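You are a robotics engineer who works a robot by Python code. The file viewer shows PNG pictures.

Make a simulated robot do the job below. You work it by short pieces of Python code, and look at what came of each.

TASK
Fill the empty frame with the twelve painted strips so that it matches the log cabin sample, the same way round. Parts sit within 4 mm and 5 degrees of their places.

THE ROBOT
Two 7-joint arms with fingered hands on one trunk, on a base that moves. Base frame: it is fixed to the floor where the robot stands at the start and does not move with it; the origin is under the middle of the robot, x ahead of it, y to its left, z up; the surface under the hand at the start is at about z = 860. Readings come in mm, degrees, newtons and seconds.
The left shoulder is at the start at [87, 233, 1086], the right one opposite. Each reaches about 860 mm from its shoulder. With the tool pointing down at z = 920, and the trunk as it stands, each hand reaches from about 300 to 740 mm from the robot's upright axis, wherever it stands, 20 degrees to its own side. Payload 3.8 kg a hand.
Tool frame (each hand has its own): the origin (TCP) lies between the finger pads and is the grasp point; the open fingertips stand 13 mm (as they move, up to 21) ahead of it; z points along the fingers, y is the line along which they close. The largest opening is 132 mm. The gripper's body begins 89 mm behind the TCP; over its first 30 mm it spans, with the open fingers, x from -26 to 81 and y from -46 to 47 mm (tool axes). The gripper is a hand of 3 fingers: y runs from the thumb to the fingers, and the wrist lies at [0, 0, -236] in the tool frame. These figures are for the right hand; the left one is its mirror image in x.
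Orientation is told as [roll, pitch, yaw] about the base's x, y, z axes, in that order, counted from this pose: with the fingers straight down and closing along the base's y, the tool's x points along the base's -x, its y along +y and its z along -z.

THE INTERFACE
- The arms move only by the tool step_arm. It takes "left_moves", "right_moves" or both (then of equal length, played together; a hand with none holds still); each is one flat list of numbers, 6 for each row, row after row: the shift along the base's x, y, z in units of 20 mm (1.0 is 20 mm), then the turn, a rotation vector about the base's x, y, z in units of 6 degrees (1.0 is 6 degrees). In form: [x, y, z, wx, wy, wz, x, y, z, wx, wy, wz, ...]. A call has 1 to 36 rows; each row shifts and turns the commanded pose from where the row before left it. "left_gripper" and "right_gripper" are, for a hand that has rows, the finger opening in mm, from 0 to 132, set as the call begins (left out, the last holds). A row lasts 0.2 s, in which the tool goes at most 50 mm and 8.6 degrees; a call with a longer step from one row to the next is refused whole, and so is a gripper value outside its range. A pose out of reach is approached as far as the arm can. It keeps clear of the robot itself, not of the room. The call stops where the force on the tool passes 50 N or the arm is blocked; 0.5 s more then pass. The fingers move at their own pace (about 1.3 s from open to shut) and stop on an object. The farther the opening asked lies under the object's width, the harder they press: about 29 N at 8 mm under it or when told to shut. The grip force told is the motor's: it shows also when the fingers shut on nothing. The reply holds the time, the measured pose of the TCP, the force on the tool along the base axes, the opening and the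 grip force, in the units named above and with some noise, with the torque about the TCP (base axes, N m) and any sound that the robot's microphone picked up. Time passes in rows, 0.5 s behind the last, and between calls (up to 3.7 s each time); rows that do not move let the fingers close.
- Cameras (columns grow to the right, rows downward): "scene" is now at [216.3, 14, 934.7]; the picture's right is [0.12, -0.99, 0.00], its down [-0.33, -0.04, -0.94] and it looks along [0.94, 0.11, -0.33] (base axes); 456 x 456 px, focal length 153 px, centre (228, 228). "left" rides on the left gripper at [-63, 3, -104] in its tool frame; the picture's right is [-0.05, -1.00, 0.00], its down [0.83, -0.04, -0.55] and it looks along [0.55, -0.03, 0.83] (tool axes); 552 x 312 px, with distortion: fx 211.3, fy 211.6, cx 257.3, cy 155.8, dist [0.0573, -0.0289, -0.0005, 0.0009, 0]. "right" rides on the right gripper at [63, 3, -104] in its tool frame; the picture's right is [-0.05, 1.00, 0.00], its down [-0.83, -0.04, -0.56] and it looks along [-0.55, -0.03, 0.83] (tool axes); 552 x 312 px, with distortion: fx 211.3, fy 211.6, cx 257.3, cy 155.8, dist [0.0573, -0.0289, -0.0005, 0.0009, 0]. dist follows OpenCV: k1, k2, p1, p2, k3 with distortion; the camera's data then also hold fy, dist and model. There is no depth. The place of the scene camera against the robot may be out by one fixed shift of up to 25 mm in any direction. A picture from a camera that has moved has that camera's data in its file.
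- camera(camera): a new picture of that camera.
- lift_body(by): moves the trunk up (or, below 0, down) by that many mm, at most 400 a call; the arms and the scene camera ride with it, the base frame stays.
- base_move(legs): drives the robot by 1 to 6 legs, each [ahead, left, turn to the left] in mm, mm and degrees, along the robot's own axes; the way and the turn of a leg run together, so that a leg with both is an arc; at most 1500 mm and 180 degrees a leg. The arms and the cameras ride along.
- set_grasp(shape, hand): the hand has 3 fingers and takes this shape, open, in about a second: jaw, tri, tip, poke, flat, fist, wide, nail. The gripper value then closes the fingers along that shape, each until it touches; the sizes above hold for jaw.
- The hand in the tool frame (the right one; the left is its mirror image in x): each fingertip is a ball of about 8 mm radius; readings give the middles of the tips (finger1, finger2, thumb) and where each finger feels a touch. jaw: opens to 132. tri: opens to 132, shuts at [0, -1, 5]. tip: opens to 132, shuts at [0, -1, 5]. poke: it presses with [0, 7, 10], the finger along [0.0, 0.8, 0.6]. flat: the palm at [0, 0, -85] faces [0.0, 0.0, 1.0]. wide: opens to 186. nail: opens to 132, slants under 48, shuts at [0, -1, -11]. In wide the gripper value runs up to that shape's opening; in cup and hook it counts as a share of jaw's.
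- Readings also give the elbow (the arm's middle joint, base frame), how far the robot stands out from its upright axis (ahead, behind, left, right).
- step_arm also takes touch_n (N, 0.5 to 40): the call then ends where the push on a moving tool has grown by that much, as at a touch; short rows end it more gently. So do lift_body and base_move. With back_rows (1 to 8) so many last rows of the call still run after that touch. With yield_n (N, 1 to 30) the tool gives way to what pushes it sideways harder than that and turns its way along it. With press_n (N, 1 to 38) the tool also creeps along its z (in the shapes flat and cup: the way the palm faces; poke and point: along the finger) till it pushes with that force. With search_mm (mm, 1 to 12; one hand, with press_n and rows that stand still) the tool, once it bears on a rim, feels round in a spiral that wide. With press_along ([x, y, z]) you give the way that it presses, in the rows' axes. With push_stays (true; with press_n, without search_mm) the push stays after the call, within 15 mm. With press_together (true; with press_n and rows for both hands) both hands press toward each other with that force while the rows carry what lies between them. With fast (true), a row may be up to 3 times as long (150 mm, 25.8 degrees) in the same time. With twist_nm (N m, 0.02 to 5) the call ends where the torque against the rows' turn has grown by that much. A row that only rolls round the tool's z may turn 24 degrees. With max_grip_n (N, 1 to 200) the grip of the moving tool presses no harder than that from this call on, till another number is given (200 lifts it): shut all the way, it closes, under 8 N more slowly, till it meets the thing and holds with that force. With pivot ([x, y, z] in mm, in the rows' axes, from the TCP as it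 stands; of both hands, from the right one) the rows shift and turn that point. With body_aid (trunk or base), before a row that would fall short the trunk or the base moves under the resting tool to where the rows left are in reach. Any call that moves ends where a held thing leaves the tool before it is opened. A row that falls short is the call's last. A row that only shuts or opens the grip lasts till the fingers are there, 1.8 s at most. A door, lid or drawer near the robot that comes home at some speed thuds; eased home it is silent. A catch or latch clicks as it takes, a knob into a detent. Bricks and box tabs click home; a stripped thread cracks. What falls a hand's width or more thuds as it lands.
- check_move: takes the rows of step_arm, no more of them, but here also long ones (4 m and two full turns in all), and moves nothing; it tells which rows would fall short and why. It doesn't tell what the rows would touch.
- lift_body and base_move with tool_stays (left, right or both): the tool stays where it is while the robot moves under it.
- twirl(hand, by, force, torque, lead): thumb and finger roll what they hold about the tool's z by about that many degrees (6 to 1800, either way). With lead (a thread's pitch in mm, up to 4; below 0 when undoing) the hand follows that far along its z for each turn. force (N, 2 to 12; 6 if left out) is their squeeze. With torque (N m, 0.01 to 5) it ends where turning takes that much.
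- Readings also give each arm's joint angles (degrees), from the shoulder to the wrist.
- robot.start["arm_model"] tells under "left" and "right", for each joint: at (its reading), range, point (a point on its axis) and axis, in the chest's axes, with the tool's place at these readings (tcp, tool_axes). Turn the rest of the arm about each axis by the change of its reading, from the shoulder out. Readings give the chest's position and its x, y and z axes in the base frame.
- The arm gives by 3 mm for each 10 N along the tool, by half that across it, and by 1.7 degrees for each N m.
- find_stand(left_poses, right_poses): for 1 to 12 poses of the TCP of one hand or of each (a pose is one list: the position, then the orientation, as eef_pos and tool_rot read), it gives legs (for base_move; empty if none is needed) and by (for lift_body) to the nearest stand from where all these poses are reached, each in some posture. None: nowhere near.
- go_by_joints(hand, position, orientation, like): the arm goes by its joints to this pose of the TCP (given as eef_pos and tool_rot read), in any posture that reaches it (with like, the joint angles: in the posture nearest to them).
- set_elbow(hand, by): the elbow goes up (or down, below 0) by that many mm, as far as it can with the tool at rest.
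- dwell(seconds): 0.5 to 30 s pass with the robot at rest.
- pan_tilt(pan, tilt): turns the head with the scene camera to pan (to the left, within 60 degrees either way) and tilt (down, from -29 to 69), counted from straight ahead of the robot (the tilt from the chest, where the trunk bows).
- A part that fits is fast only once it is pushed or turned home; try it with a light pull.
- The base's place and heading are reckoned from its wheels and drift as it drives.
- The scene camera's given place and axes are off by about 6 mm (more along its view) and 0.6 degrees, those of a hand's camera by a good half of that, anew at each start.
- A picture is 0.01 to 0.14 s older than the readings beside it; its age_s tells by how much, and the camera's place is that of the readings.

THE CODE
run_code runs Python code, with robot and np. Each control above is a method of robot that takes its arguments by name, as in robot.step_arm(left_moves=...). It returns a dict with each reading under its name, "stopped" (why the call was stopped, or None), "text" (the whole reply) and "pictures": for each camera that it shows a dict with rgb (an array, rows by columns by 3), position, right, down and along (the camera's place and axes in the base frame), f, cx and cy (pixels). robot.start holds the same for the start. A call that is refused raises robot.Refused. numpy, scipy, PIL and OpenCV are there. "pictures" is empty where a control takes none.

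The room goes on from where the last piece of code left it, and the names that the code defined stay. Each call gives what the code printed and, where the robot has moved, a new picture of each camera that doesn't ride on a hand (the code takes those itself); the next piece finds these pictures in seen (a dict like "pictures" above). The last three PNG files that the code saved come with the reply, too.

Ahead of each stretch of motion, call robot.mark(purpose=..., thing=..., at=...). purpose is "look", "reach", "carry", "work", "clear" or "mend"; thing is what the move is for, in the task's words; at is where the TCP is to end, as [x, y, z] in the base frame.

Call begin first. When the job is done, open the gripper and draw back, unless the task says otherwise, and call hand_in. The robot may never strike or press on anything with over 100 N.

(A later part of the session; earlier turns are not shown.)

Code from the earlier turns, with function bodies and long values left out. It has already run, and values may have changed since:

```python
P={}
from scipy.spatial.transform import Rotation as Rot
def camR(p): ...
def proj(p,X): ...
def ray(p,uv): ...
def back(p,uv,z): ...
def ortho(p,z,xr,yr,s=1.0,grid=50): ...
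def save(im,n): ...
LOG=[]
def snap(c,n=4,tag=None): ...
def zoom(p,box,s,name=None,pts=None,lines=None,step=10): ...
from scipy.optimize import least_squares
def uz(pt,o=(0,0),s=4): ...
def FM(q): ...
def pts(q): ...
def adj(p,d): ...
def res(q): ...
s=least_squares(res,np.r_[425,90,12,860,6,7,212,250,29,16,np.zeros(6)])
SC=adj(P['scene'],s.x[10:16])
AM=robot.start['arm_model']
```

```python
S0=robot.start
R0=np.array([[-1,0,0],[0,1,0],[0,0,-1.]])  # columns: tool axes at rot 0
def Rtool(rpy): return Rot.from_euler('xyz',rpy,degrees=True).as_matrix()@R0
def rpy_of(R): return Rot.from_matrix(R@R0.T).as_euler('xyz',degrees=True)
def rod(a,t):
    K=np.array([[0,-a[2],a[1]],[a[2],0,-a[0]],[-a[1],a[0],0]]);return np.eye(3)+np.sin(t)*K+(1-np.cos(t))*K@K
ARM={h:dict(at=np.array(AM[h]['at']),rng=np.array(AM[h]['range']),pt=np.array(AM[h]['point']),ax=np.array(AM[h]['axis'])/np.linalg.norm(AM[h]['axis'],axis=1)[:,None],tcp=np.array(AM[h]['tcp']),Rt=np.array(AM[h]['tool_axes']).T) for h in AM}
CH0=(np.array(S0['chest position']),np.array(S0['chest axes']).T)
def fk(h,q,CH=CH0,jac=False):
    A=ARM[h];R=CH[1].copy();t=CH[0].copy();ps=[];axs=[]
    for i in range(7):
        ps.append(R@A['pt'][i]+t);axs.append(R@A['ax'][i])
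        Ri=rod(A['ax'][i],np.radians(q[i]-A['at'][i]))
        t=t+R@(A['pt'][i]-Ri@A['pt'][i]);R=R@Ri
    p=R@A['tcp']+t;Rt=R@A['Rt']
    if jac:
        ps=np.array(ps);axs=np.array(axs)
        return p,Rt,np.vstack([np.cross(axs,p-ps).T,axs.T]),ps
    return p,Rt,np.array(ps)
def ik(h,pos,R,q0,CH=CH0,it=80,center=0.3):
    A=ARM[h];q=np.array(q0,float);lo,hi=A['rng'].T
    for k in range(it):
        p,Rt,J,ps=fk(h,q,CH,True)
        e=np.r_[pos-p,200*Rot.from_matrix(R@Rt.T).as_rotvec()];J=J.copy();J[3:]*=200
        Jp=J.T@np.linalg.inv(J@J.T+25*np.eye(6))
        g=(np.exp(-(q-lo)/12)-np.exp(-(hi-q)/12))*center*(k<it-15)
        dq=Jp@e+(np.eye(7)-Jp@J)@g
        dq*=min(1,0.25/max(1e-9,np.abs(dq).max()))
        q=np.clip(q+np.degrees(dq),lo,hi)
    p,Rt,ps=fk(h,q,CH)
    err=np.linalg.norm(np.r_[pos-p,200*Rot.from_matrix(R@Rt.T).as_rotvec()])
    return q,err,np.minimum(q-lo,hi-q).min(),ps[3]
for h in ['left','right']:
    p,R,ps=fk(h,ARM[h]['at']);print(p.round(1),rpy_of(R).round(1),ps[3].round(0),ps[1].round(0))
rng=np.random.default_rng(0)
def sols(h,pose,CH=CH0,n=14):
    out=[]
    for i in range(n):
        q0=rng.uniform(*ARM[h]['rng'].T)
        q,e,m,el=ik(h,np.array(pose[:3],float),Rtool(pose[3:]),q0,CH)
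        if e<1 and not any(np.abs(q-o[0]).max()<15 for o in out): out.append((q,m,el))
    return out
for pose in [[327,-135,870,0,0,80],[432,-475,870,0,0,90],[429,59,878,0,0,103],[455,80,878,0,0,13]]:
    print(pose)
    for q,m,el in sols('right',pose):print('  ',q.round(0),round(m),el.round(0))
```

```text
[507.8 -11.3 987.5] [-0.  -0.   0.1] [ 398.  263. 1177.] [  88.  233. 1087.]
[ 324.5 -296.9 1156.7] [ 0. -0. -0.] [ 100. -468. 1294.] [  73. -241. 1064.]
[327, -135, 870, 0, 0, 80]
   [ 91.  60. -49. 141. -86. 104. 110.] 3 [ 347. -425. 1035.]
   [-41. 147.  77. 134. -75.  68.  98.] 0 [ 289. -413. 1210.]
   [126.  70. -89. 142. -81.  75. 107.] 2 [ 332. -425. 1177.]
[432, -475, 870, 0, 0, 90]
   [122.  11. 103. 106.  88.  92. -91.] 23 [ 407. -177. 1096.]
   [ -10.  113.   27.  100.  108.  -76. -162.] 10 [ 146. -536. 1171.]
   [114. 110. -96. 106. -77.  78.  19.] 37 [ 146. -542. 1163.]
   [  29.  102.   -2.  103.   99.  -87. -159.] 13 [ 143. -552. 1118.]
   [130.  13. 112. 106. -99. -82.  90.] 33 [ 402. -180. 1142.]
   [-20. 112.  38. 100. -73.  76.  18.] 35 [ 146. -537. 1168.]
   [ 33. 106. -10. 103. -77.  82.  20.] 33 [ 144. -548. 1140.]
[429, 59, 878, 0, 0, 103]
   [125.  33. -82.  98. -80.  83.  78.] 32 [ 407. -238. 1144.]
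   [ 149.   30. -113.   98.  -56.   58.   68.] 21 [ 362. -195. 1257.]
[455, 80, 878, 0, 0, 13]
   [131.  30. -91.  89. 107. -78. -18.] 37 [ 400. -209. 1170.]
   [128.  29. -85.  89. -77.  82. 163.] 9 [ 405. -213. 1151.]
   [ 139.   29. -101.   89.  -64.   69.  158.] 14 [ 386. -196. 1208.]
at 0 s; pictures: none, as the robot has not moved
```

```python
HIST=[]
def keep(r,show=True):
    global ST
    ST=r;HIST.append({k:v for k,v in r.items() if k!='pictures'})
    if show: print(r['text'])
    return r
robot.mark(purpose='reach',thing='near strips (trunk up for reach and view)',at=[508,-11,1087])
r=keep(robot.lift_body(by=100))
for c in ['scene','left','right']:
    P[c]=snap(c,8,'lifted');print(c,P[c]['position'],P[c]['along'])
zoom(P['scene'],(0,100,456,400),2.8,'a.png',step=20)
zoom(P['left'],(0,0,552,312),2.3,'b.png',step=20)
zoom(P['right'],(0,0,552,312),2.3,'c.png',step=20)
```

```text
time: 1.8
left_eef_pos: [509.1, -11.0, 1084.5]
left_tool_rot: [-0.1, 0.3, 0.1]
left_ft_force: [-0.8, -0.2, 0.0]
left_torque: [-0.02, 0.02, 0.02]
left_width: 131.9
left_grasp_force: 0.0
left_shape: jaw
left_fingertips: [[-11.8, 73.9, 4.8], [11.2, 74.2, 4.7], [0.1, -75.1, 3.3]]
left_joint angles: [110.6, 29.2, -71.3, 67.3, -78.8, 98.7, -27.1]
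left_elbow: [347.5, 239.4, 1270.7]
right_eef_pos: [325.9, -297.2, 1255.7]
right_tool_rot: [-0.1, 0.3, -0.1]
right_ft_force: [1.4, -0.9, 0.6]
right_torque: [-0.02, 0.01, -0.01]
right_width: 131.7
right_grasp_force: 0.0
right_shape: jaw
right_fingertips: [[11.4, 74.4, 4.8], [-12.1, 74.0, 5.2], [0.1, -75.2, 4.3]]
right_joint angles: [10.0, 147.4, 20.3, 98.8, -30.6, 93.6, 114.8]
right_elbow: [52.0, -407.3, 1451.3]
trunk travel left (down, up): [-475.0, 7.0]
robot x, y, heading: [0.1, -0.3, 0.1]
stands out: [597.0, 280.0, 314.0, 484.0]
chest position: [-7.4, 1.0, 1176.8]
chest axes: [[0.9857, 0.0001, -0.1683], [-0.0001, 1.0, 0.0], [0.1683, 0.0001, 0.9857]]
head pan, tilt: [6.6, 19.4]
scene [ 231.    14.1 1062.1] [ 0.9367  0.1085 -0.3329]
left [ 572.6   -7.5 1189.4] [-0.5571 -0.0304 -0.8299]
right [ 264.1 -295.2 1358.2] [ 0.5508 -0.031  -0.8341]
at 2 s; pictures: scene, a.png, b.png, c.png
```

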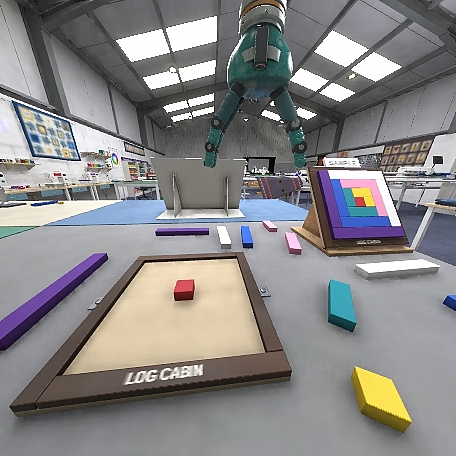

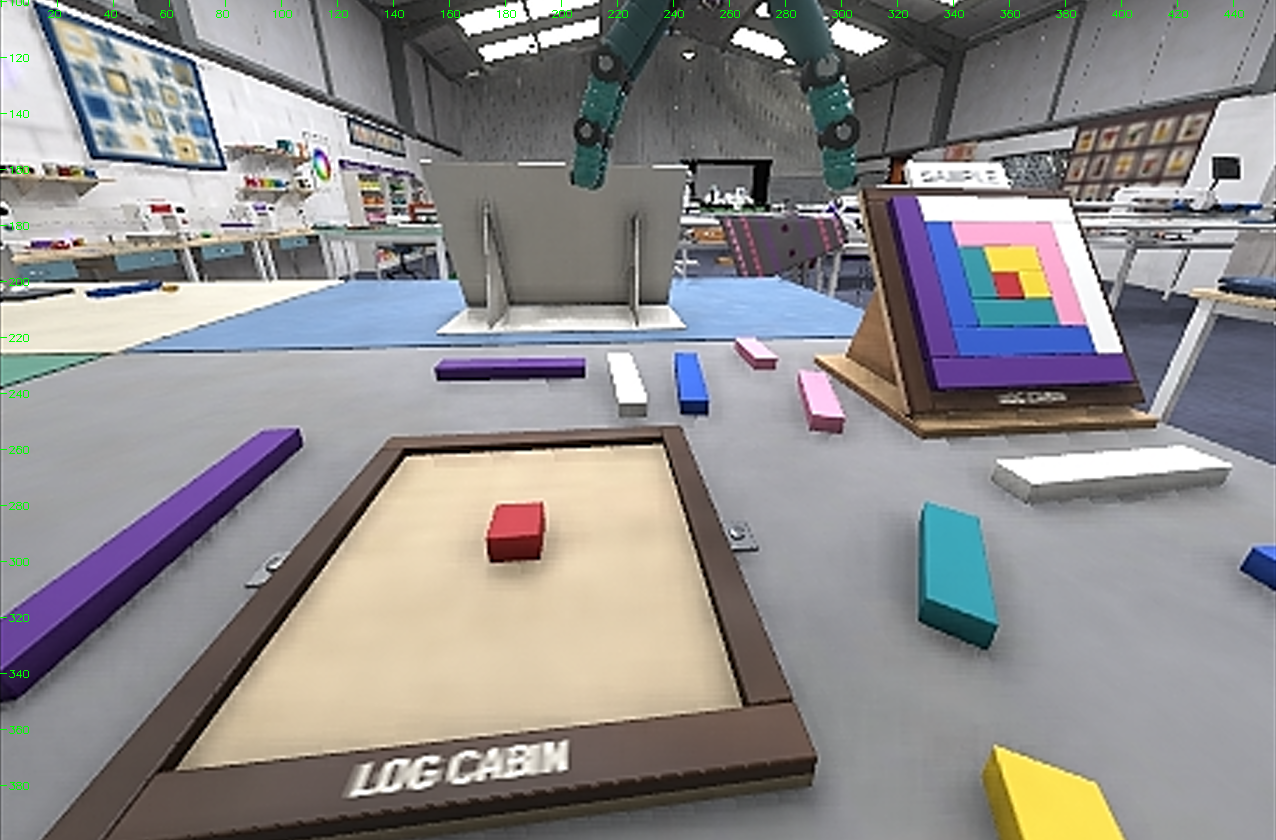

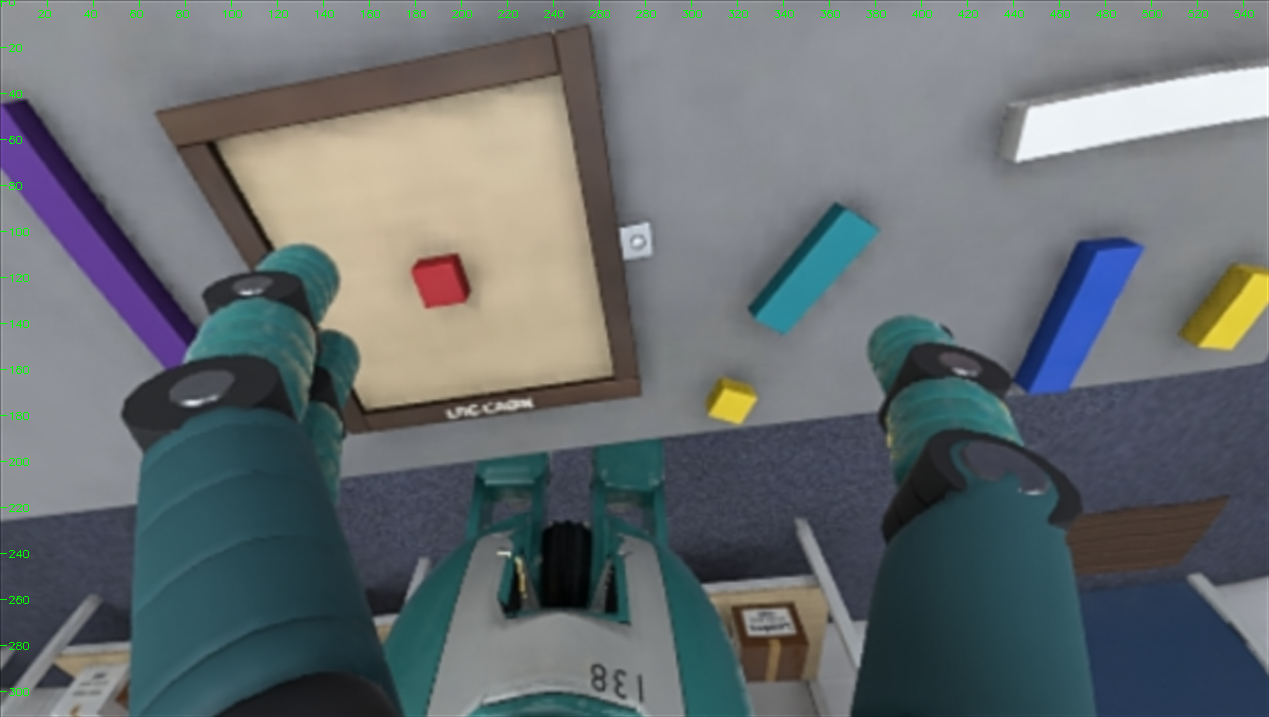

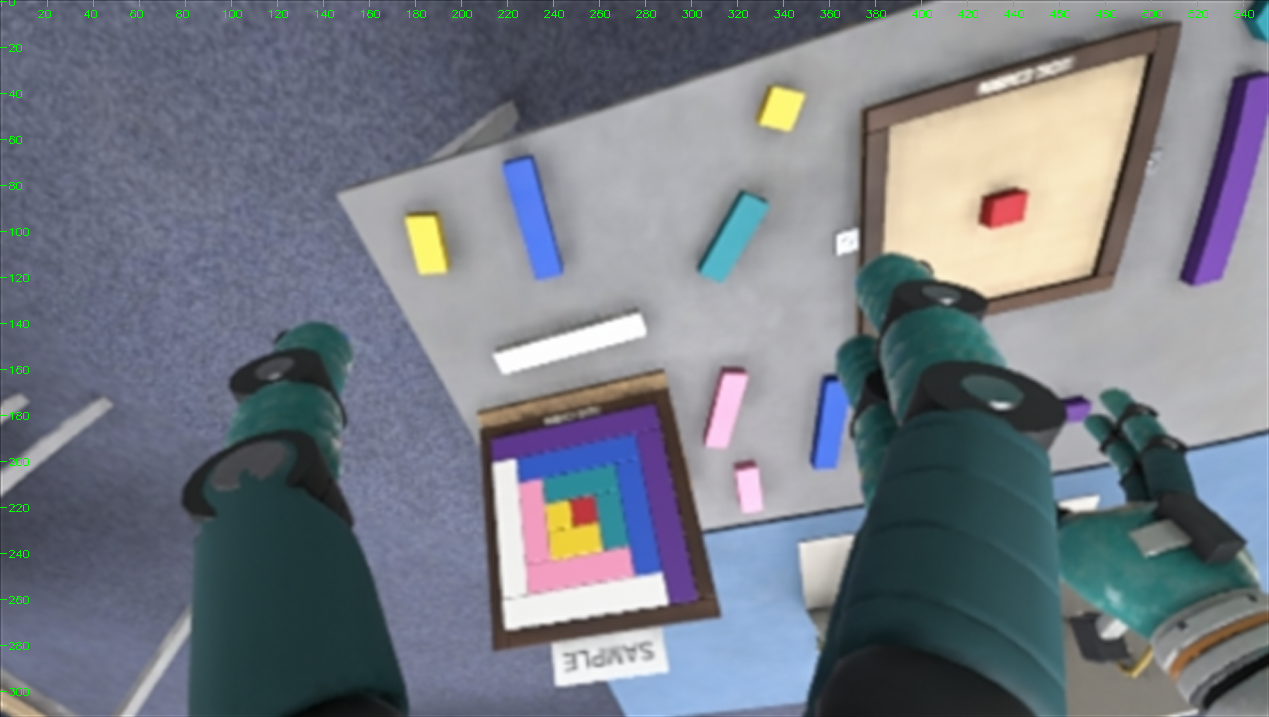

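```python
for c in ['left','right']:
    a=np.array([np.r_[(p:=robot.camera(camera=c)['pictures'][c])['position'],p['along']] for i in range(5)]);print(a)
src=r'''
import numpy as np,cv2
from scipy.ndimage import map_coordinates,gaussian_filter
V={};PRI={};VIEWS=[]
def par(n,v,sig,mean=None):
    V[n]=np.array(v,float).ravel();PRI[n]=(np.array(V[n] if mean is None else mean,float).ravel().copy(),np.broadcast_to(np.array(sig,float),V[n].shape).copy())
def Rz(d):
    c,s=np.cos(np.radians(d)),np.sin(np.radians(d));return np.array([[c,-s,0],[s,c,0],[0,0,1.]])
def Rv(v):
    return cv2.Rodrigues(np.radians(np.asarray(v,float)))[0]
NU=dict(R=1,Y1=1,Y2=2,T2=2,T3=3,P3=3,P4=4,B4=4,B5=5,W5=5,W6=6,U6=6,U7=7)
def dims(n):
    w,H,p=V['strip'];return np.array([w+(NU[n]-1)*p,w,H])
def odo(k):
    o=V[k];return Rz(o[2]),np.array([o[0],o[1],0])+ODC-Rz(o[2])@ODC
ODC=np.array([420.,90,0])
def view_pose(v):
    # true camera pose and true tool pose in the world
    p=v['p'];R=camR(p).T;t=p['position'].copy()
    d=V[v['pert']];Ro,to=odo(v['odo'])
    tool=None
    if v['hand']:
        Rm,tm=MOUNT[v['hand']];Rt=R@Rm.T;tt=t-Rt@tm
        Rp=Rv(d[3:]);Rt=Ro@Rp@Rt;tt=Ro@(tt+d[:3])+to
        m=V['cam'+v['hand']]
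        R=Rt@Rm@Rv(m[3:]);t=tt+Rt@(tm+m[:3]);tool=(Rt,tt)
    else:
        R=Ro@Rv(d[3:])@R;t=Ro@(t+d[:3])+to
    q=dict(p);q['position']=t;q['right'],q['down'],q['along']=R.T
    return q,tool
def box_of(v,n,tool):
    kind,key=v['objs'][n];D=dims(n);g=V[key];zt,hb,hr=V['z']
    if kind=='hand':
        return tool[0]@Rv(g[3:])@GRIPR[key],tool[1]+tool[0]@g[:3],D/2
    if kind=='free':
        return Rv([g[4],g[5],0])@Rz(g[2]),np.array([g[0],g[1],zt+hb+D[2]/2+g[3]]),D/2
    return Rz(g[2]),np.array([g[0],g[1],zt+(hb if kind=='floor' else 0)+D[2]/2]),D/2
GRIPR={}
def frame_box(n):
    x,y,th=V['frame'];Li,Lo=V['fd'];zt,hb,hr=V['z'];R=Rz(th);c=np.array([x,y,0])
    if n=='Fo':return R,c+[0,0,zt+hb+hr/2],np.array([Lo/2,Lo/2,hr/2])
    if n=='Fi':return R,c+[0,0,zt+hb+hr/2],np.array([Li/2,Li/2,hr/2])
    k=int(n[1]);Rk=R@Rz(90*k)
    return Rk,c+Rk@[(Li+Lo)/4,0,0]+[0,0,zt+(hb+hr)/2],np.array([(Lo-Li)/4,Lo/2,(hb+hr)/2])
def getbox(v,n,tool): return frame_box(n) if n[0]=='F' else box_of(v,n,tool)
EDG=[]
for ax in range(3):
    o=[i for i in range(3) if i!=ax]
    for s0 in(-1,1):
        for s1 in(-1,1):
            a=np.zeros(3);a[o[0]]=s0;a[o[1]]=s1;EDG.append((ax,a))
def occluded(C,X,box,shr=0.15):
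    R,t,h=box;o=(C-t)@R;d=(X-C)@R;h=h-shr
    with np.errstate(all='ignore'):
        t1=(-h-o)/d;t2=(h-o)/d
    lo=np.minimum(t1,t2).max(1);hi=np.maximum(t1,t2).min(1)
    return (lo<hi)&(lo<1)&(hi>0)
def samples(v,step=2.0):
    q,tool=view_pose(v);C=q['position']
    names=list(v['objs'])+['Fo','Fi'];B={n:getbox(v,n,tool) for n in names}
    occ=[B[n] for n in v['objs']]+[frame_box('F%d'%k) for k in range(4)]
    Hh,Ww=q['rgb'].shape[:2];out=[]
    for n in names:
        R,t,h=B[n]
        for ei,(ax,a) in enumerate(EDG):
            if n[0]=='F' and ax==2: continue
            e=np.eye(3)[ax]
            ends=proj(q,t+(np.array([a-e,a,a+e])*h)@R.T)
            L=np.linalg.norm(np.diff(ends,axis=0),axis=1).sum()
            if not np.isfinite(L): L=400
            m=int(min(L,600)/step)
            if m<2: continue
            s=(np.arange(m)+.5)/m*2-1
            loc=a+s[:,None]*e;X=t+(loc*h)@R.T
            uv=proj(q,X);tg=proj(q,X+0.1*R[:,ax])-uv
            ok=np.isfinite(uv).all(1)&(uv[:,0]>3)&(uv[:,0]<Ww-4)&(uv[:,1]>3)&(uv[:,1]<Hh-4)
            for b in occ: ok&=~occluded(C,X,b)
            if not ok.any(): continue
            tg=tg[ok]/np.linalg.norm(tg[ok],axis=1)[:,None]
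            out.append(dict(n=n,ei=ei,loc=loc[ok],uv=uv[ok],nr=np.c_[-tg[:,1],tg[:,0]]))
    return out
def measure(v,rad=2.0,sep=2.6,thr=6):
    S=samples(v)
    if 'img' not in v: v['img']=[gaussian_filter(v['p']['rgb'][...,k].astype(float),0.5) for k in range(3)]
    from scipy.spatial import cKDTree
    dense=samples(v,0.7)
    M=[];ts=np.arange(-rad-1,rad+1.01,0.25)
    for s in S:
        if s['n'] in v.get('skip',()): continue
        oth=[d['uv'] for d in dense if not(d['n']==s['n'] and d['ei']==s['ei'])]
        ok=np.ones(len(s['uv']),bool)
        if oth: ok&=cKDTree(np.vstack(oth)).query(s['uv'])[0]>sep
        if v.get('mask') is not None:
            ii=np.round(s['uv']).astype(int);ok&=v['mask'][ii[:,1],ii[:,0]]==0
        if not ok.any(): continue
        uv=s['uv'][ok];nr=s['nr'][ok];tg=np.c_[nr[:,1],-nr[:,0]]
        pr=0
        for k in(-0.8,0,0.8):
            pp=uv[:,None]+ts[None,:,None]*nr[:,None]+k*tg[:,None]
            pr=pr+np.stack([map_coordinates(im,[pp[...,1],pp[...,0]],order=1,mode='nearest') for im in v['img']],-1)/3
        g=np.linalg.norm(pr[:,4:]-pr[:,:-4],axis=2);tc=ts[2:-2]
        gg=g.copy();gg[:,np.abs(tc)>rad]=0
        j=gg.argmax(1);I=np.arange(len(j));pk=g[I,j]
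        good=(pk>thr)&(g[I,j-1]<=pk)&(g[I,j+1]<=pk)
        w=np.clip(g-0.6*pk[:,None],0,None)*(np.abs(tc[None]-tc[j][:,None])<=1.3)
        off=(w*tc).sum(1)/np.maximum(w.sum(1),1e-9)
        if good.sum()<2: continue
        M.append(dict(n=s['n'],ei=s['ei'],loc=s['loc'][ok][good],uv=(uv+off[:,None]*nr)[good],nr=nr[good],w=np.clip(pk[good]/25,0.3,1)*min(1,np.sqrt(12/good.sum()))))
    G={}
    for m in M: G.setdefault(m['n'],[]).append(m)
    v['M']={n:{k:np.concatenate([m[k] for m in ms]) for k in('loc','uv','nr','w')} for n,ms in G.items()}
def vres(v,only=None):
    q,tool=view_pose(v);Xs=[]
    for n,m in v['M'].items():
        R,t,h=getbox(v,n,tool);Xs.append(t+(m['loc']*h)@R.T)
    if not Xs: return np.zeros(0)
    cat=lambda k:np.concatenate([m[k] for m in v['M'].values()])
    return np.nan_to_num(((proj(q,np.vstack(Xs))-cat('uv'))*cat('nr')).sum(1))
def vkeys(v):
    return [v['pert'],v['odo'],'z','strip','frame','fd']+(['cam'+v['hand']] if v['hand'] else [])+[v['objs'][n][1] for n in v['M'] if n[0]!='F']
def solve(views,free=None,it=3,c=0.5,sig=0.5):
    keys=sorted({k for v in views for k in vkeys(v) if free is None or free(k)});ix={};N=0
    for k in keys: ix[k]=N;N+=len(V[k])
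    for _ in range(it):
        A=np.zeros((N,N));b=np.zeros(N)
        for k in keys:
            i=np.arange(len(V[k]))+ix[k];m,s=PRI[k];A[i,i]+=1/s**2;b[i]+=(m-V[k])/s**2
        for v in views:
            r=vres(v)
            if not len(r): continue
            w=np.concatenate([m['w'] for m in v['M'].values()])**2/(1+(r/c)**2)/sig**2*v.get('wt',1)
            J=[];I=[]
            for k in dict.fromkeys(vkeys(v)):
                if k not in ix: continue
                for j in range(len(V[k])):
                    V[k][j]+=1e-3;J.append((vres(v)-r)/1e-3);V[k][j]-=1e-3;I.append(ix[k]+j)
            if not I: continue
            J=np.array(J);A[np.ix_(I,I)]+=(J*w)@J.T;b[I]-=(J*w)@r
        d=np.linalg.solve(A,b)
        for k in keys: V[k]+=d[ix[k]:ix[k]+len(V[k])]
    sd=np.sqrt(np.diag(np.linalg.inv(A)))
    return {k:sd[ix[k]:ix[k]+len(V[k])] for k in keys}
def fit(views,rads=(4,3,2,1.5),free=None):
    for rad in rads:
        for v in views: measure(v,rad)
        sd=solve(views,free,2,c=max(0.4,rad/4))
    return sd
def show(v,name,box=None,s=2.3,pts=True):
    Hh,Ww=v['p']['rgb'].shape[:2];box=box or (0,0,Ww,Hh)
    L=[]
    for d in samples(v,1.0):
        uv=d['uv'];cut=np.where(np.linalg.norm(np.diff(uv,axis=0),axis=1)>6)[0]+1
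        L+=[x for x in np.split(uv,cut) if len(x)>1]
    p=dict(v['p'])
    if v.get('mask') is not None:
        rgb=p['rgb'].copy();e=cv2.morphologyEx(v['mask'],cv2.MORPH_GRADIENT,np.ones((2,2),np.uint8))>0;rgb[e]=(rgb[e]*0.6+np.array([255,0,0])*0.4).astype(np.uint8);p['rgb']=rgb
    return zoom(p,box,s,name,lines=L,step=20)
def fmask(v,tips):
    # fingers as chains of balls, seen from the hand camera
    q,tool=view_pose(v);Hh,Ww=q['rgb'].shape[:2]
    if 'RAYS' not in globals():
        uu,vv=np.meshgrid(np.arange(Ww),np.arange(Hh));d=ray(q,np.c_[uu.ravel(),vv.ravel()])@camR(q).T
        globals()['RAYS']=d/np.linalg.norm(d,axis=1)[:,None]
    m=np.zeros(Hh*Ww,bool)
    for T in np.array(tips,float):
        sg=1 if T[1]>0 else -1
        j1=T+[0,sg*2,-24];base=np.array([T[0],sg*30,-85]);j2=(j1+base)/2
        L=np.linalg.norm(j1-base);j2[1]+=sg*min(20,0.8*np.sqrt(max(0,40**2-(L/2)**2)))
        for a,b,ra,rb in[(T,T+[0,0,-12],9,9.5),(T+[0,0,-12],j1,9.5,13),(j1,j2,13,16),(j2,base,16,17)]:
            for f in np.linspace(0,1,6):
                c=camR(q)@(tool[1]+tool[0]@(a+(b-a)*f)-q['position']);r=ra+(rb-ra)*f
                m|=(RAYS@c)>np.sqrt(max(1,c@c-r*r))
    v['mask']=m.reshape(Hh,Ww).astype(np.uint8)
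CUR={};ODO=['odo0']
def addview(p,tips=None,objs=None):
    hand=p['cam'] if p['cam']!='scene' else None
    v=dict(p=p,hand=hand,pert='v%d'%len(VIEWS),odo=ODO[-1],objs=dict(CUR if objs is None else objs))
    if hand:
        for n,(k,key) in list(v['objs'].items()):
            if k=='hand' and not key.endswith(hand): del v['objs'][n]
    else:
        for n,(k,key) in list(v['objs'].items()):
            if k=='hand': del v['objs'][n]
    par(v['pert'],np.zeros(6),[.4,.4,.4,.08,.08,.08] if hand else [15,15,15,.8,.8,.8])
    VIEWS.append(v)
    if hand and tips is not None: fmask(v,tips)
    return v
'''
exec(src)
MOUNT={}
for h in ['left','right']:
    p=[q for q in LOG if q['cam']==h][0];Rt=Rtool(S0[h+'_tool_rot'])
    U,_,Vt=np.linalg.svd(Rt.T@camR(p).T)
    MOUNT[h]=(U@Vt,Rt.T@(p['position']-S0[h+'_eef_pos']));print(MOUNT[h])
    p=P[h];Rt=Rtool(ST[h+'_tool_rot']);print(Rt.T@(p['position']-ST[h+'_eef_pos']))
save(ortho(P['right'],877,(200,950),(-550,450),1.2),'or.png')
save(ortho(adj(P['scene'],np.r_[-9,-17,1,-1.1,.3,-.6]),877,(200,950),(-550,450),1.2),'os.png')
```

```text
[[ 5.7260e+02 -7.5000e+00  1.1894e+03 -5.5710e-01 -3.0400e-02 -8.2990e-01]
 [ 5.7260e+02 -7.5000e+00  1.1894e+03 -5.5710e-01 -3.0400e-02 -8.2990e-01]
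 [ 5.7260e+02 -7.5000e+00  1.1894e+03 -5.5710e-01 -3.0400e-02 -8.2990e-01]
 [ 5.7260e+02 -7.5000e+00  1.1894e+03 -5.5710e-01 -3.0400e-02 -8.2990e-01]
 [ 5.7260e+02 -7.5000e+00  1.1894e+03 -5.5710e-01 -3.0400e-02 -8.2990e-01]]
[[ 2.6410e+02 -2.9520e+02  1.3582e+03  5.5080e-01 -3.1000e-02 -8.3410e-01]
 [ 2.6410e+02 -2.9520e+02  1.3582e+03  5.5080e-01 -3.1000e-02 -8.3410e-01]
 [ 2.6410e+02 -2.9520e+02  1.3582e+03  5.5080e-01 -3.1000e-02 -8.3410e-01]
 [ 2.6410e+02 -2.9520e+02  1.3582e+03  5.5080e-01 -3.1000e-02 -8.3410e-01]
 [ 2.6410e+02 -2.9520e+02  1.3582e+03  5.5080e-01 -3.1000e-02 -8.3410e-01]]
(array([[-0.05021599,  0.82913226,  0.55679264],
       [-0.99873739, -0.04090206, -0.02916593],
       [-0.00140845, -0.55755422,  0.83013933]]), array([ -63.29517074,    3.67971614, -104.18968783]))
[ -62.9558888     3.20549837 -105.23683217]
(array([[-5.14244114e-02, -8.30508995e-01, -5.54626305e-01],
       [ 9.98676785e-01, -4.25108800e-02, -2.89396616e-02],
       [ 4.56996966e-04, -5.55380621e-01,  8.31596150e-01]]), array([  64. ,    1. , -101.8]))
[  62.33923564    1.71380386 -102.17814138]
at 2 s; pictures: or.png, os.png
```

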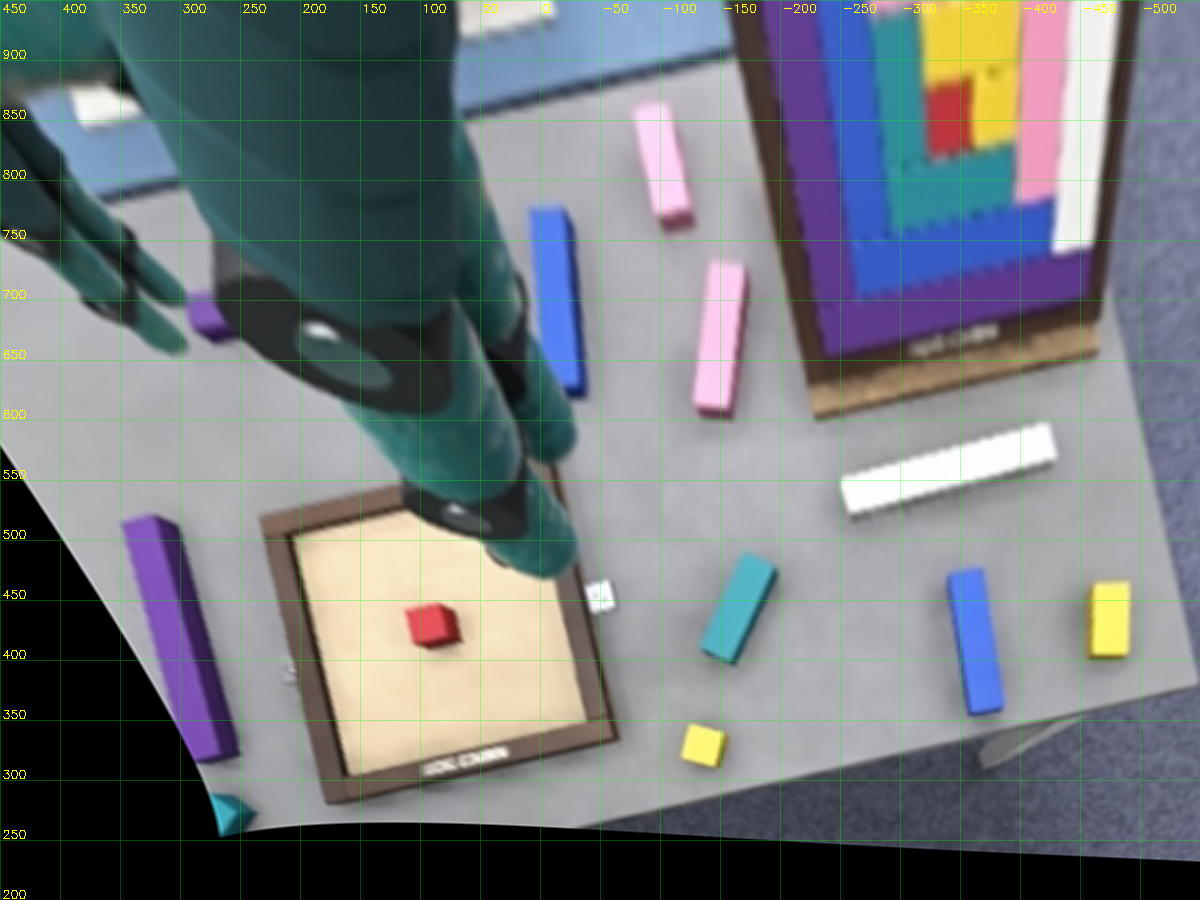

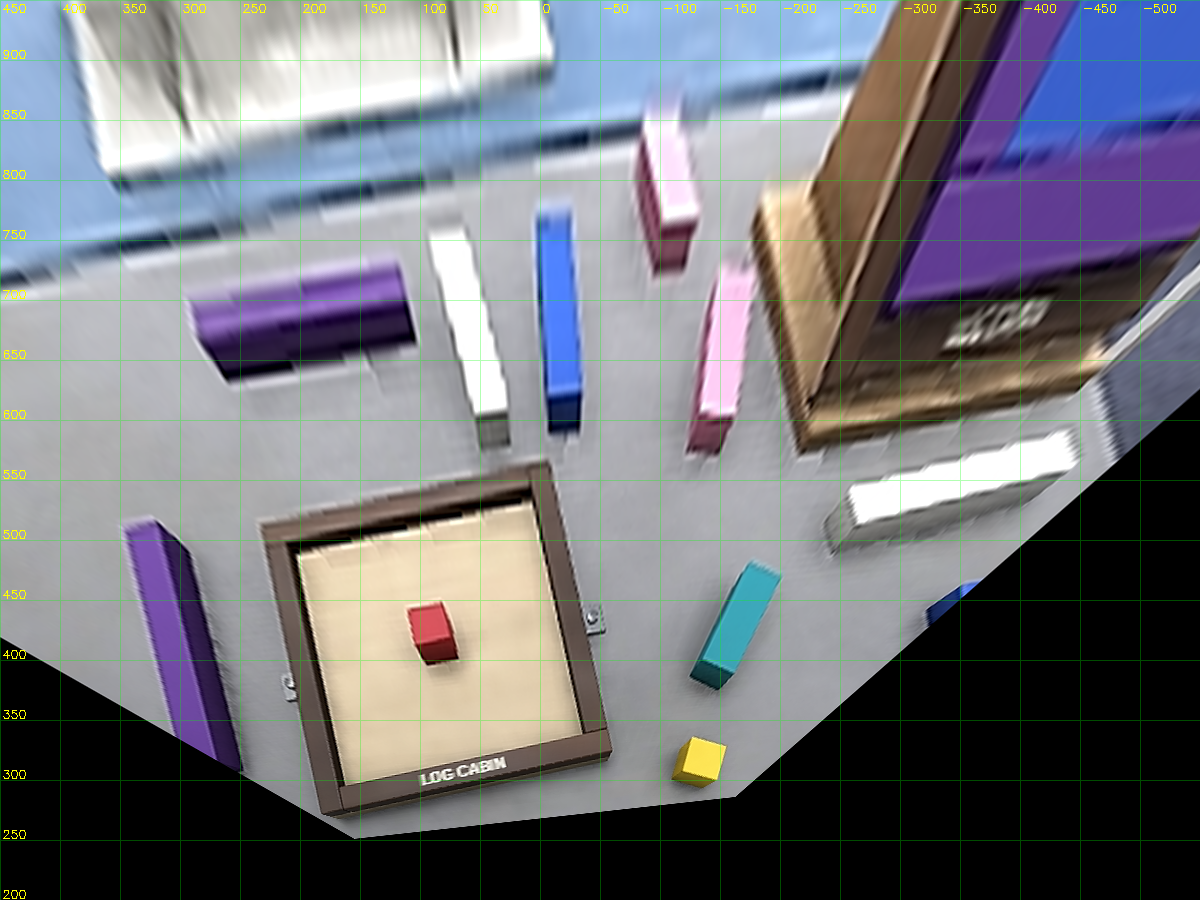

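```python
exec(src)
MOUNT['left']=(MOUNT['left'][0],np.array([-63.1,3.4,-104.6]));MOUNT['right']=(MOUNT['right'][0],np.array([63.1,1.5,-102.1]))
par('odo0',[0,0,0],1e-3);par('z',[860,8,8],[3,2,2]);par('strip',[29,17,30],[1.5,2,1]);par('frame',[423,88.5,12.8],[20,20,5]);par('fd',[211.5,250],5)
par('camleft',np.zeros(6),[2.5,2.5,2.5,.4,.4,.4]);par('camright',np.zeros(6),[2.5,2.5,2.5,.4,.4,.4])
INIT=dict(Y1=(327,-135,-12),Y2=(432,-475,0),T2=(245,285,-35),T3=(442,-164,-26),P3=(818,-101,15),P4=(671,-148,-6),B4=(415,-362,8),B5=(702,-13,7),W5=(690,62,15),W6=(560,-339,104),U6=(706,204,102),U7=(412,306,16))
for n,g in INIT.items(): par(n+'_t',g,[30,30,20]);CUR[n]=('table',n+'_t')
par('R_f',[423,88.5,12.8],[20,20,5]);CUR['R']=('floor','R_f')
for p in LOG:
    v=addview(p,S0.get(p['cam']+'_fingertips'))
    v['skip']=('T2',)
    if p['cam']=='scene': V[v['pert']][:]=[-9,-17,1,-1.1,.3,-.6]
sd=fit(VIEWS,(4,4,3,2,1.5))
def rep(sd,keys=None):
    for k in (keys or sd): 
        if k in sd: print(k,V[k].round(2),'+-',sd[k].round(2))
np.set_printoptions(suppress=True,linewidth=160)
rep(sd)
print([np.sqrt(np.mean(vres(v)**2)).round(2) for v in VIEWS])
show(VIEWS[3],'a.png',(0,200,456,456),2.8);show(VIEWS[4],'b.png');show(VIEWS[5],'c.png');
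```

```text
B4_t [ 412.79 -364.18    9.13] +- [1.97 1.93 0.29]
B5_t [701.   -10.63   4.69] +- [2.21 2.15 0.48]
P3_t [ 815.17 -100.67   12.19] +- [2.45 2.39 1.15]
P4_t [ 668.22 -148.73   -6.83] +- [2.02 2.02 0.5 ]
R_f [425.59  90.43  13.2 ] +- [1.95 1.93 0.63]
T3_t [ 441.94 -163.16  -25.42] +- [1.76 1.74 0.27]
U6_t [707.05 204.2  100.59] +- [ 6.09 29.49  1.04]
U7_t [416.18 312.5   14.99] +- [2.49 2.42 0.26]
W5_t [685.55  63.55  14.79] +- [2.53 2.29 1.38]
W6_t [ 556.78 -340.11  104.23] +- [1.98 1.97 0.3 ]
Y1_t [ 325.61 -133.75  -15.91] +- [1.79 1.77 0.33]
Y2_t [ 430.77 -476.67   -0.93] +- [2.2  2.16 0.61]
camleft [-1.85  1.51  2.7   0.07 -0.06 -0.12] +- [1.88 1.88 1.54 0.08 0.14 0.19]
camright [ 1.59 -0.52 -2.78  0.17 -0.    0.16] +- [1.92 1.9  1.68 0.1  0.14 0.19]
fd [210.97 248.75] +- [0.75 0.9 ]
frame [425.35  90.26  12.89] +- [1.95 1.93 0.23]
odo0 [ 0. -0.  0.] +- [0. 0. 0.]
strip [29.12 16.98 30.02] +- [0.12 0.09 0.13]
v0 [ -2.48 -18.82  -0.85  -0.6    0.13   0.11] +- [1.98 1.99 1.67 0.02 0.03 0.23]
v1 [ 0.1  -0.07 -0.01  0.03 -0.08 -0.05] +- [0.31 0.3  0.33 0.06 0.06 0.06]
v2 [ 0.43 -0.07  0.31  0.01 -0.1  -0.05] +- [0.35 0.33 0.34 0.06 0.06 0.06]
v3 [ -2.48 -18.77  -1.16  -0.65   0.16   0.16] +- [1.96 1.95 1.56 0.04 0.05 0.23]
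v4 [-0.06  0.11 -0.06 -0.03  0.09  0.05] +- [0.31 0.3  0.33 0.06 0.07 0.06]
v5 [-0.48  0.05 -0.24 -0.    0.11  0.04] +- [0.35 0.33 0.35 0.06 0.06 0.06]
z [859.74   8.73   7.38] +- [1.78 0.14 0.1 ]
[np.float64(0.4), np.float64(0.36), np.float64(0.25), np.float64(0.4), np.float64(0.25), np.float64(0.21)]
at 2 s; pictures: a.png, b.png, c.png
```

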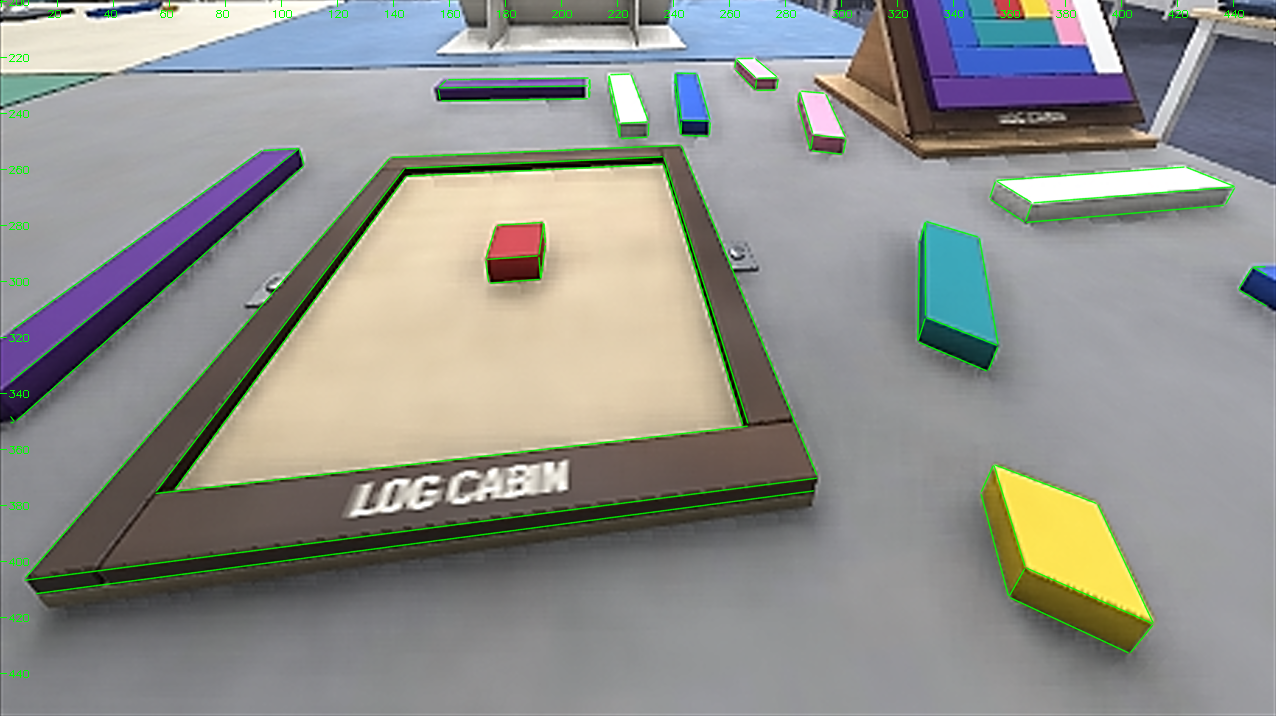

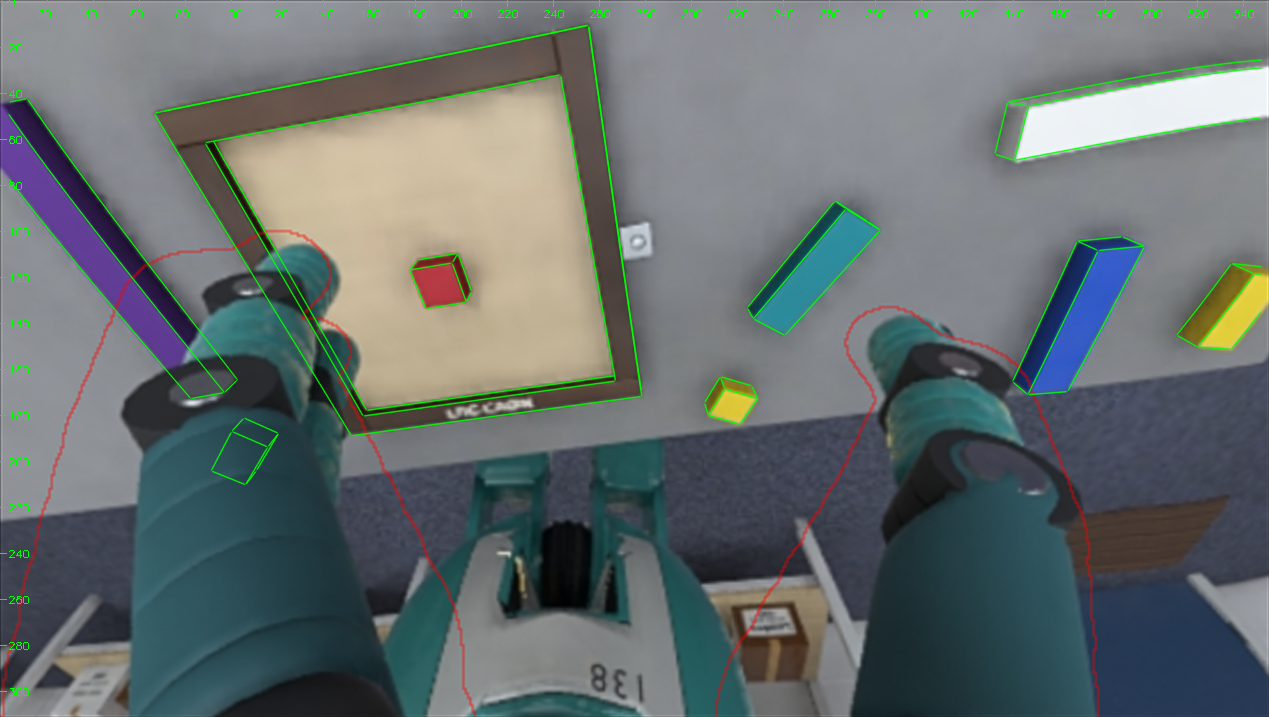

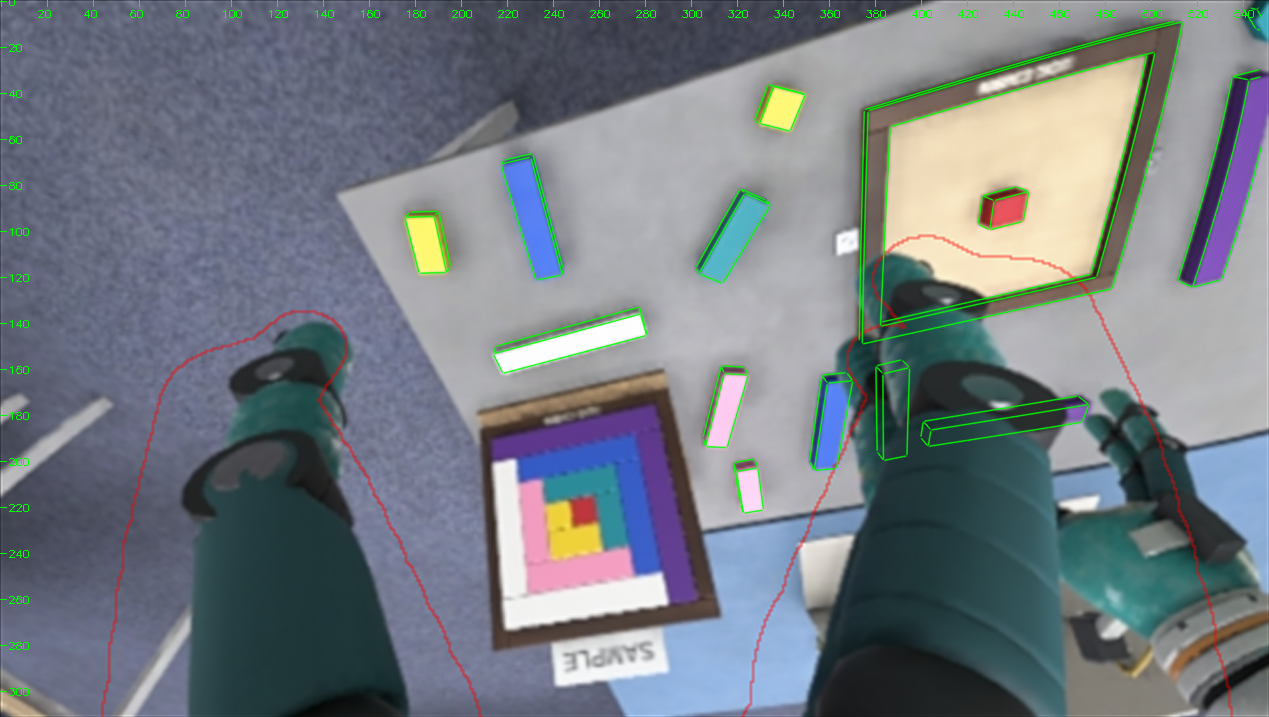

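```python
def chest(r): return (np.array(r['chest position']),np.array(r['chest axes']).T)
CH1=chest(ST)
SLOT=dict(Y1=(0,-1,0),Y2=(1,-.5,90),T2=(.5,1,0),T3=(-1,0,90),P3=(0,-2,0),P4=(2,-.5,90),B4=(.5,2,0),B5=(-2,0,90),W5=(0,-3,0),W6=(3,-.5,90),U6=(.5,3,0),U7=(-3,0,90))
def slot(n,p=30.):
    x,y,th=V['frame'];a,b,o=SLOT[n];c=Rz(th)@[a*p,b*p,0];return np.array([x+c[0],y+c[1],th+o])
QR=np.array([115,45,-80,100,-80,85,60.]);QL=np.array([115,45,-80,100,-80,85,-20.])
def at_stand(CH,st): 
    R=Rz(st[2]);return (R@CH[0]+[st[0],st[1],0],R@CH[1])
def test(h,x,y,z,yaw,CH):
    q0=(QR if h=='right' else QL).copy();best=None
    for j7 in(-90,0,90):
        q0[6]=j7
        q,e,m,el=ik(h,np.array([x,y,z]),Rtool([0,0,yaw]),q0,CH,it=50)
        if best is None or (e>1,-m)<(best[1]>1,-best[2]):best=(q,e,m,el)
    return best
def table(CH,items):
    for h,n,grip in items:
        for what,g in(('pick',V[n+'_t']),('place',slot(n))):
            out=[]
            for k in(0,180):
                yaw=(g[2]+(90 if grip=='end' else 0)+k)%360
                q,e,m,el=test(h,g[0],g[1],885,yaw,CH);out.append(f'yaw {yaw:4.0f} e{e:4.0f} m{m:3.0f} {q.round(0).astype(int)}')
            print(h[0],n,what,' | '.join(out))
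table(CH1,[('right','Y1','end'),('right','Y2','end'),('left','T2','end'),('right','T3','end'),('right','B4','end'),('right','W6','w'),('left','U7','w')])
```

```text
r Y1 pick yaw   74 e   0 m 14 [ 98  59 -96 130 -96  68 108] | yaw  254 e   0 m 14 [ 96  59 -94 130 -97  70 -72]
r Y1 place yaw  103 e   0 m 46 [106  23 -96  84 -80  69  68] | yaw  283 e   0 m 43 [ 103   23  -92   84  -84   72 -112]
r Y2 pick yaw   89 e   0 m 50 [ 85  91 -96  94 -78  65  18] | yaw  269 e   0 m 11 [  74   91  -82   94  -81   68 -161]
r Y2 place yaw  193 e   0 m 41 [103  18 -91  73 -82  74 -28] | yaw   13 e   0 m 21 [ 109   17 -100   73  -73   67  151]
l T2 pick yaw   55 e  39 m  0 [  89   95 -101  144 -105   65   40] | yaw  235 e  39 m  0 [  83   95  -94  144 -104   67 -141]
l T2 place yaw  103 e   0 m 38 [ 98  52 -95 106 -88  69  86] | yaw  283 e   0 m 38 [ 96  52 -92 106 -89  71 -94]
r T3 pick yaw   65 e   0 m 37 [ 97  58 -95 107 -87  69  93] | yaw  245 e   0 m 37 [ 95  58 -92 107 -88  70 -87]
r T3 place yaw  193 e   0 m 43 [104  20 -92  88 -84  72 -15] | yaw   13 e   0 m 11 [ 118   18 -109   88  -68   56  161]
r B4 pick yaw   99 e   0 m 34 [ 89  87 -96 110 -86  65  31] | yaw  279 e   0 m 23 [  81   87  -86  110  -87   68 -149]
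r B4 place yaw  103 e   0 m 29 [106   6 -91  65 -80  74  66] | yaw  283 e   0 m 29 [ 105    6  -90   65  -80   75 -114]
r W6 pick yaw  104 e   0 m 44 [ 91  63 -94  72 -77  71  11] | yaw  284 e   0 m  4 [  83   63  -79   72  -85   77 -168]
r W6 place yaw  103 e   0 m 32 [102   9 -90  50 -79  77  47] | yaw  283 e   0 m 32 [ 102    9  -89   50  -80   77 -133]
l U7 pick yaw   15 e   0 m 31 [ 89  81 -94 113 -88  67 -25] | yaw  195 e   0 m 17 [ 90  81 -95 113 -88  66 155]
l U7 place yaw  103 e   0 m 22 [101  47 -96 122 -93  68 109] | yaw  283 e   0 m 22 [100  47 -94 122 -94  70 -71]
at 2 s; pictures: none, as the robot has not moved
```

```python
CMD={h:[np.array(ST[h+'_eef_pos'],float),Rtool(ST[h+'_tool_rot'])] for h in['left','right']}
def sync(h): CMD[h]=[np.array(ST[h+'_eef_pos'],float),Rtool(ST[h+'_tool_rot'])]
def curve(pts):
    p=np.array(pts,float)
    for _ in range(4):
        if len(p)<3:break
        q=[p[0]]
        for a,b in zip(p[:-1],p[1:]): q+=[.75*a+.25*b,.25*a+.75*b]
        p=np.array(q+[p[-1]])
    s=np.r_[0,np.cumsum(np.linalg.norm(np.diff(p,axis=0),axis=1))]
    return p,s
def plan(h,pts,yaw=None,R=None,turn=None,n=None,vmax=40,wmax=8.0,win=(0,1),ease=True):
    p0,Ra=CMD[h];p,s=curve([p0]+list(pts));Rb=R if R is not None else (Ra if yaw is None else Rtool([0,0,yaw]))
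    if turn is None: turn=(rpy_of(Rb)[2]-rpy_of(Ra)[2]+180)%360-180
    else: turn+=((rpy_of(Rb)[2]-rpy_of(Ra)[2]-turn)+180)%360-180
    rest=Rot.from_matrix(Rb@(Rz(turn)@Ra).T).as_rotvec()
    def prof(t,a=0.25):
        t=np.clip(t,0,1)
        if not ease:return t
        return np.where(t<a,t*t/(2*a),np.where(t>1-a,1-a-(1-t)**2/(2*a),t-a/2))/(1-a)
    for m in range(n or 1,60):
        t=np.arange(m+1)/m;u=prof(t);w=prof((t-win[0])/(win[1]-win[0]),0.15)
        X=np.stack([np.interp(u*s[-1],s,p[:,k]) for k in range(3)],1) if s[-1]>1e-9 else np.tile(p0,(m+1,1))
        Rs=[Rot.from_rotvec(rest*x).as_matrix()@Rz(turn*x)@Ra for x in w]
        dX=np.diff(X,axis=0);dW=np.array([Rot.from_matrix(b@a.T).as_rotvec(degrees=True) for a,b in zip(Rs[:-1],Rs[1:])])
        if np.linalg.norm(dX,axis=1).max()<=vmax and np.linalg.norm(dW,axis=1).max()<=wmax:break
    return dict(h=h,rows=np.c_[dX/20,dW/6],end=[X[-1],Rb],X=X)
def chain(h,*specs):
    old=CMD[h];out=[]
    for sp in specs:
        pl=plan(h,**sp);out.append(pl);CMD[h]=pl['end']
    CMD[h]=old
    return dict(h=h,rows=np.vstack([o['rows'] for o in out]),end=out[-1]['end'],X=np.vstack([o['X'] for o in out]))
def still(h,n): return dict(h=h,rows=np.zeros((n,6)),end=CMD[h])
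def chk(*pls):
    n=max(len(p['rows']) for p in pls)
    t=robot.check_move(**{p['h']+'_moves':np.vstack([p['rows'],np.zeros((n-len(p['rows']),6))]).ravel().tolist() for p in pls})['text'];print(n,'rows:',t.split('\n')[0]);return t.startswith('every row')
def brief(h):
    r=ST;print(h,'t',r['time'],'stop',r['stopped'],'pos',r[h+'_eef_pos'],'rot',r[h+'_tool_rot'],'cmd-err',(r[h+'_eef_pos']-CMD[h][0]).round(1),'F',r[h+'_ft_force'],'w',r[h+'_width'],'gf',r[h+'_grasp_force'],'\n   tips',r[h+'_fingertips'],'q',r[h+'_joint angles'])
    known=('time','left_','right_','trunk travel','robot x','stands out','chest','head pan')
    for l in r['text'].split('\n'):
        if not l.startswith(known) or 'touch' in l: print('   *',l)
def go(*pls,grip=None,**kw):
    n=max(len(p['rows']) for p in pls)
    a={p['h']+'_moves':np.vstack([p['rows'],np.zeros((n-len(p['rows']),6))]).ravel().tolist() for p in pls}
    if grip is not None:
        for h,g in (grip.items() if isinstance(grip,dict) else [(pls[0]['h'],grip)]): a[h+'_gripper']=float(g)
    r=keep(robot.step_arm(**a,**kw),False)
    for p in pls:
        CMD[p['h']]=p['end'];brief(p['h'])
        if r['stopped']: sync(p['h'])
    return r
def look(h,n=4):
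    p=snap(h,n);v=addview(p,ST.get(h+'_fingertips'))
    if h!='scene':
        Rt=Rtool(ST[h+'_tool_rot']);v['mount_obs']=np.r_[Rt.T@(p['position']-ST[h+'_eef_pos']),Rot.from_matrix(MOUNT[h][0].T@Rt.T@camR(p).T).as_rotvec(degrees=True)];print('mount obs',v['mount_obs'].round(2))
    return v
pl=plan('left',[[450,170,1075],[335,300,1000]],yaw=55)
if chk(pl):
    robot.mark(purpose='reach',thing='short teal strip',at=[335,300,1000])
    go(pl,grip=76)
    print(list(ST['pictures']))
    v=look('left');show(v,'a.png')
```

```text
13 rows: every row is in reach
left t 4.8 stop None pos [332.4, 299.1, 1002.8] rot [0.0, -0.6, 55.1] cmd-err [-2.6 -0.9  2.8] F [0.0, -0.5, 0.0] w 74.5 gf 0.1 
   tips [[-11.1, 45.0, 5.1], [11.9, 44.7, 4.6], [0.3, -46.7, 3.8]] q [86.0, 93.9, -70.1, 131.4, -78.3, 83.7, 22.2]
   * left joints allow a turn about the tool's z of: [190.0, -150.0]
[]
mount obs [ -63.74    2.85 -105.14    0.21    0.     -0.13]
at 5 s; pictures: scene, a.png
```

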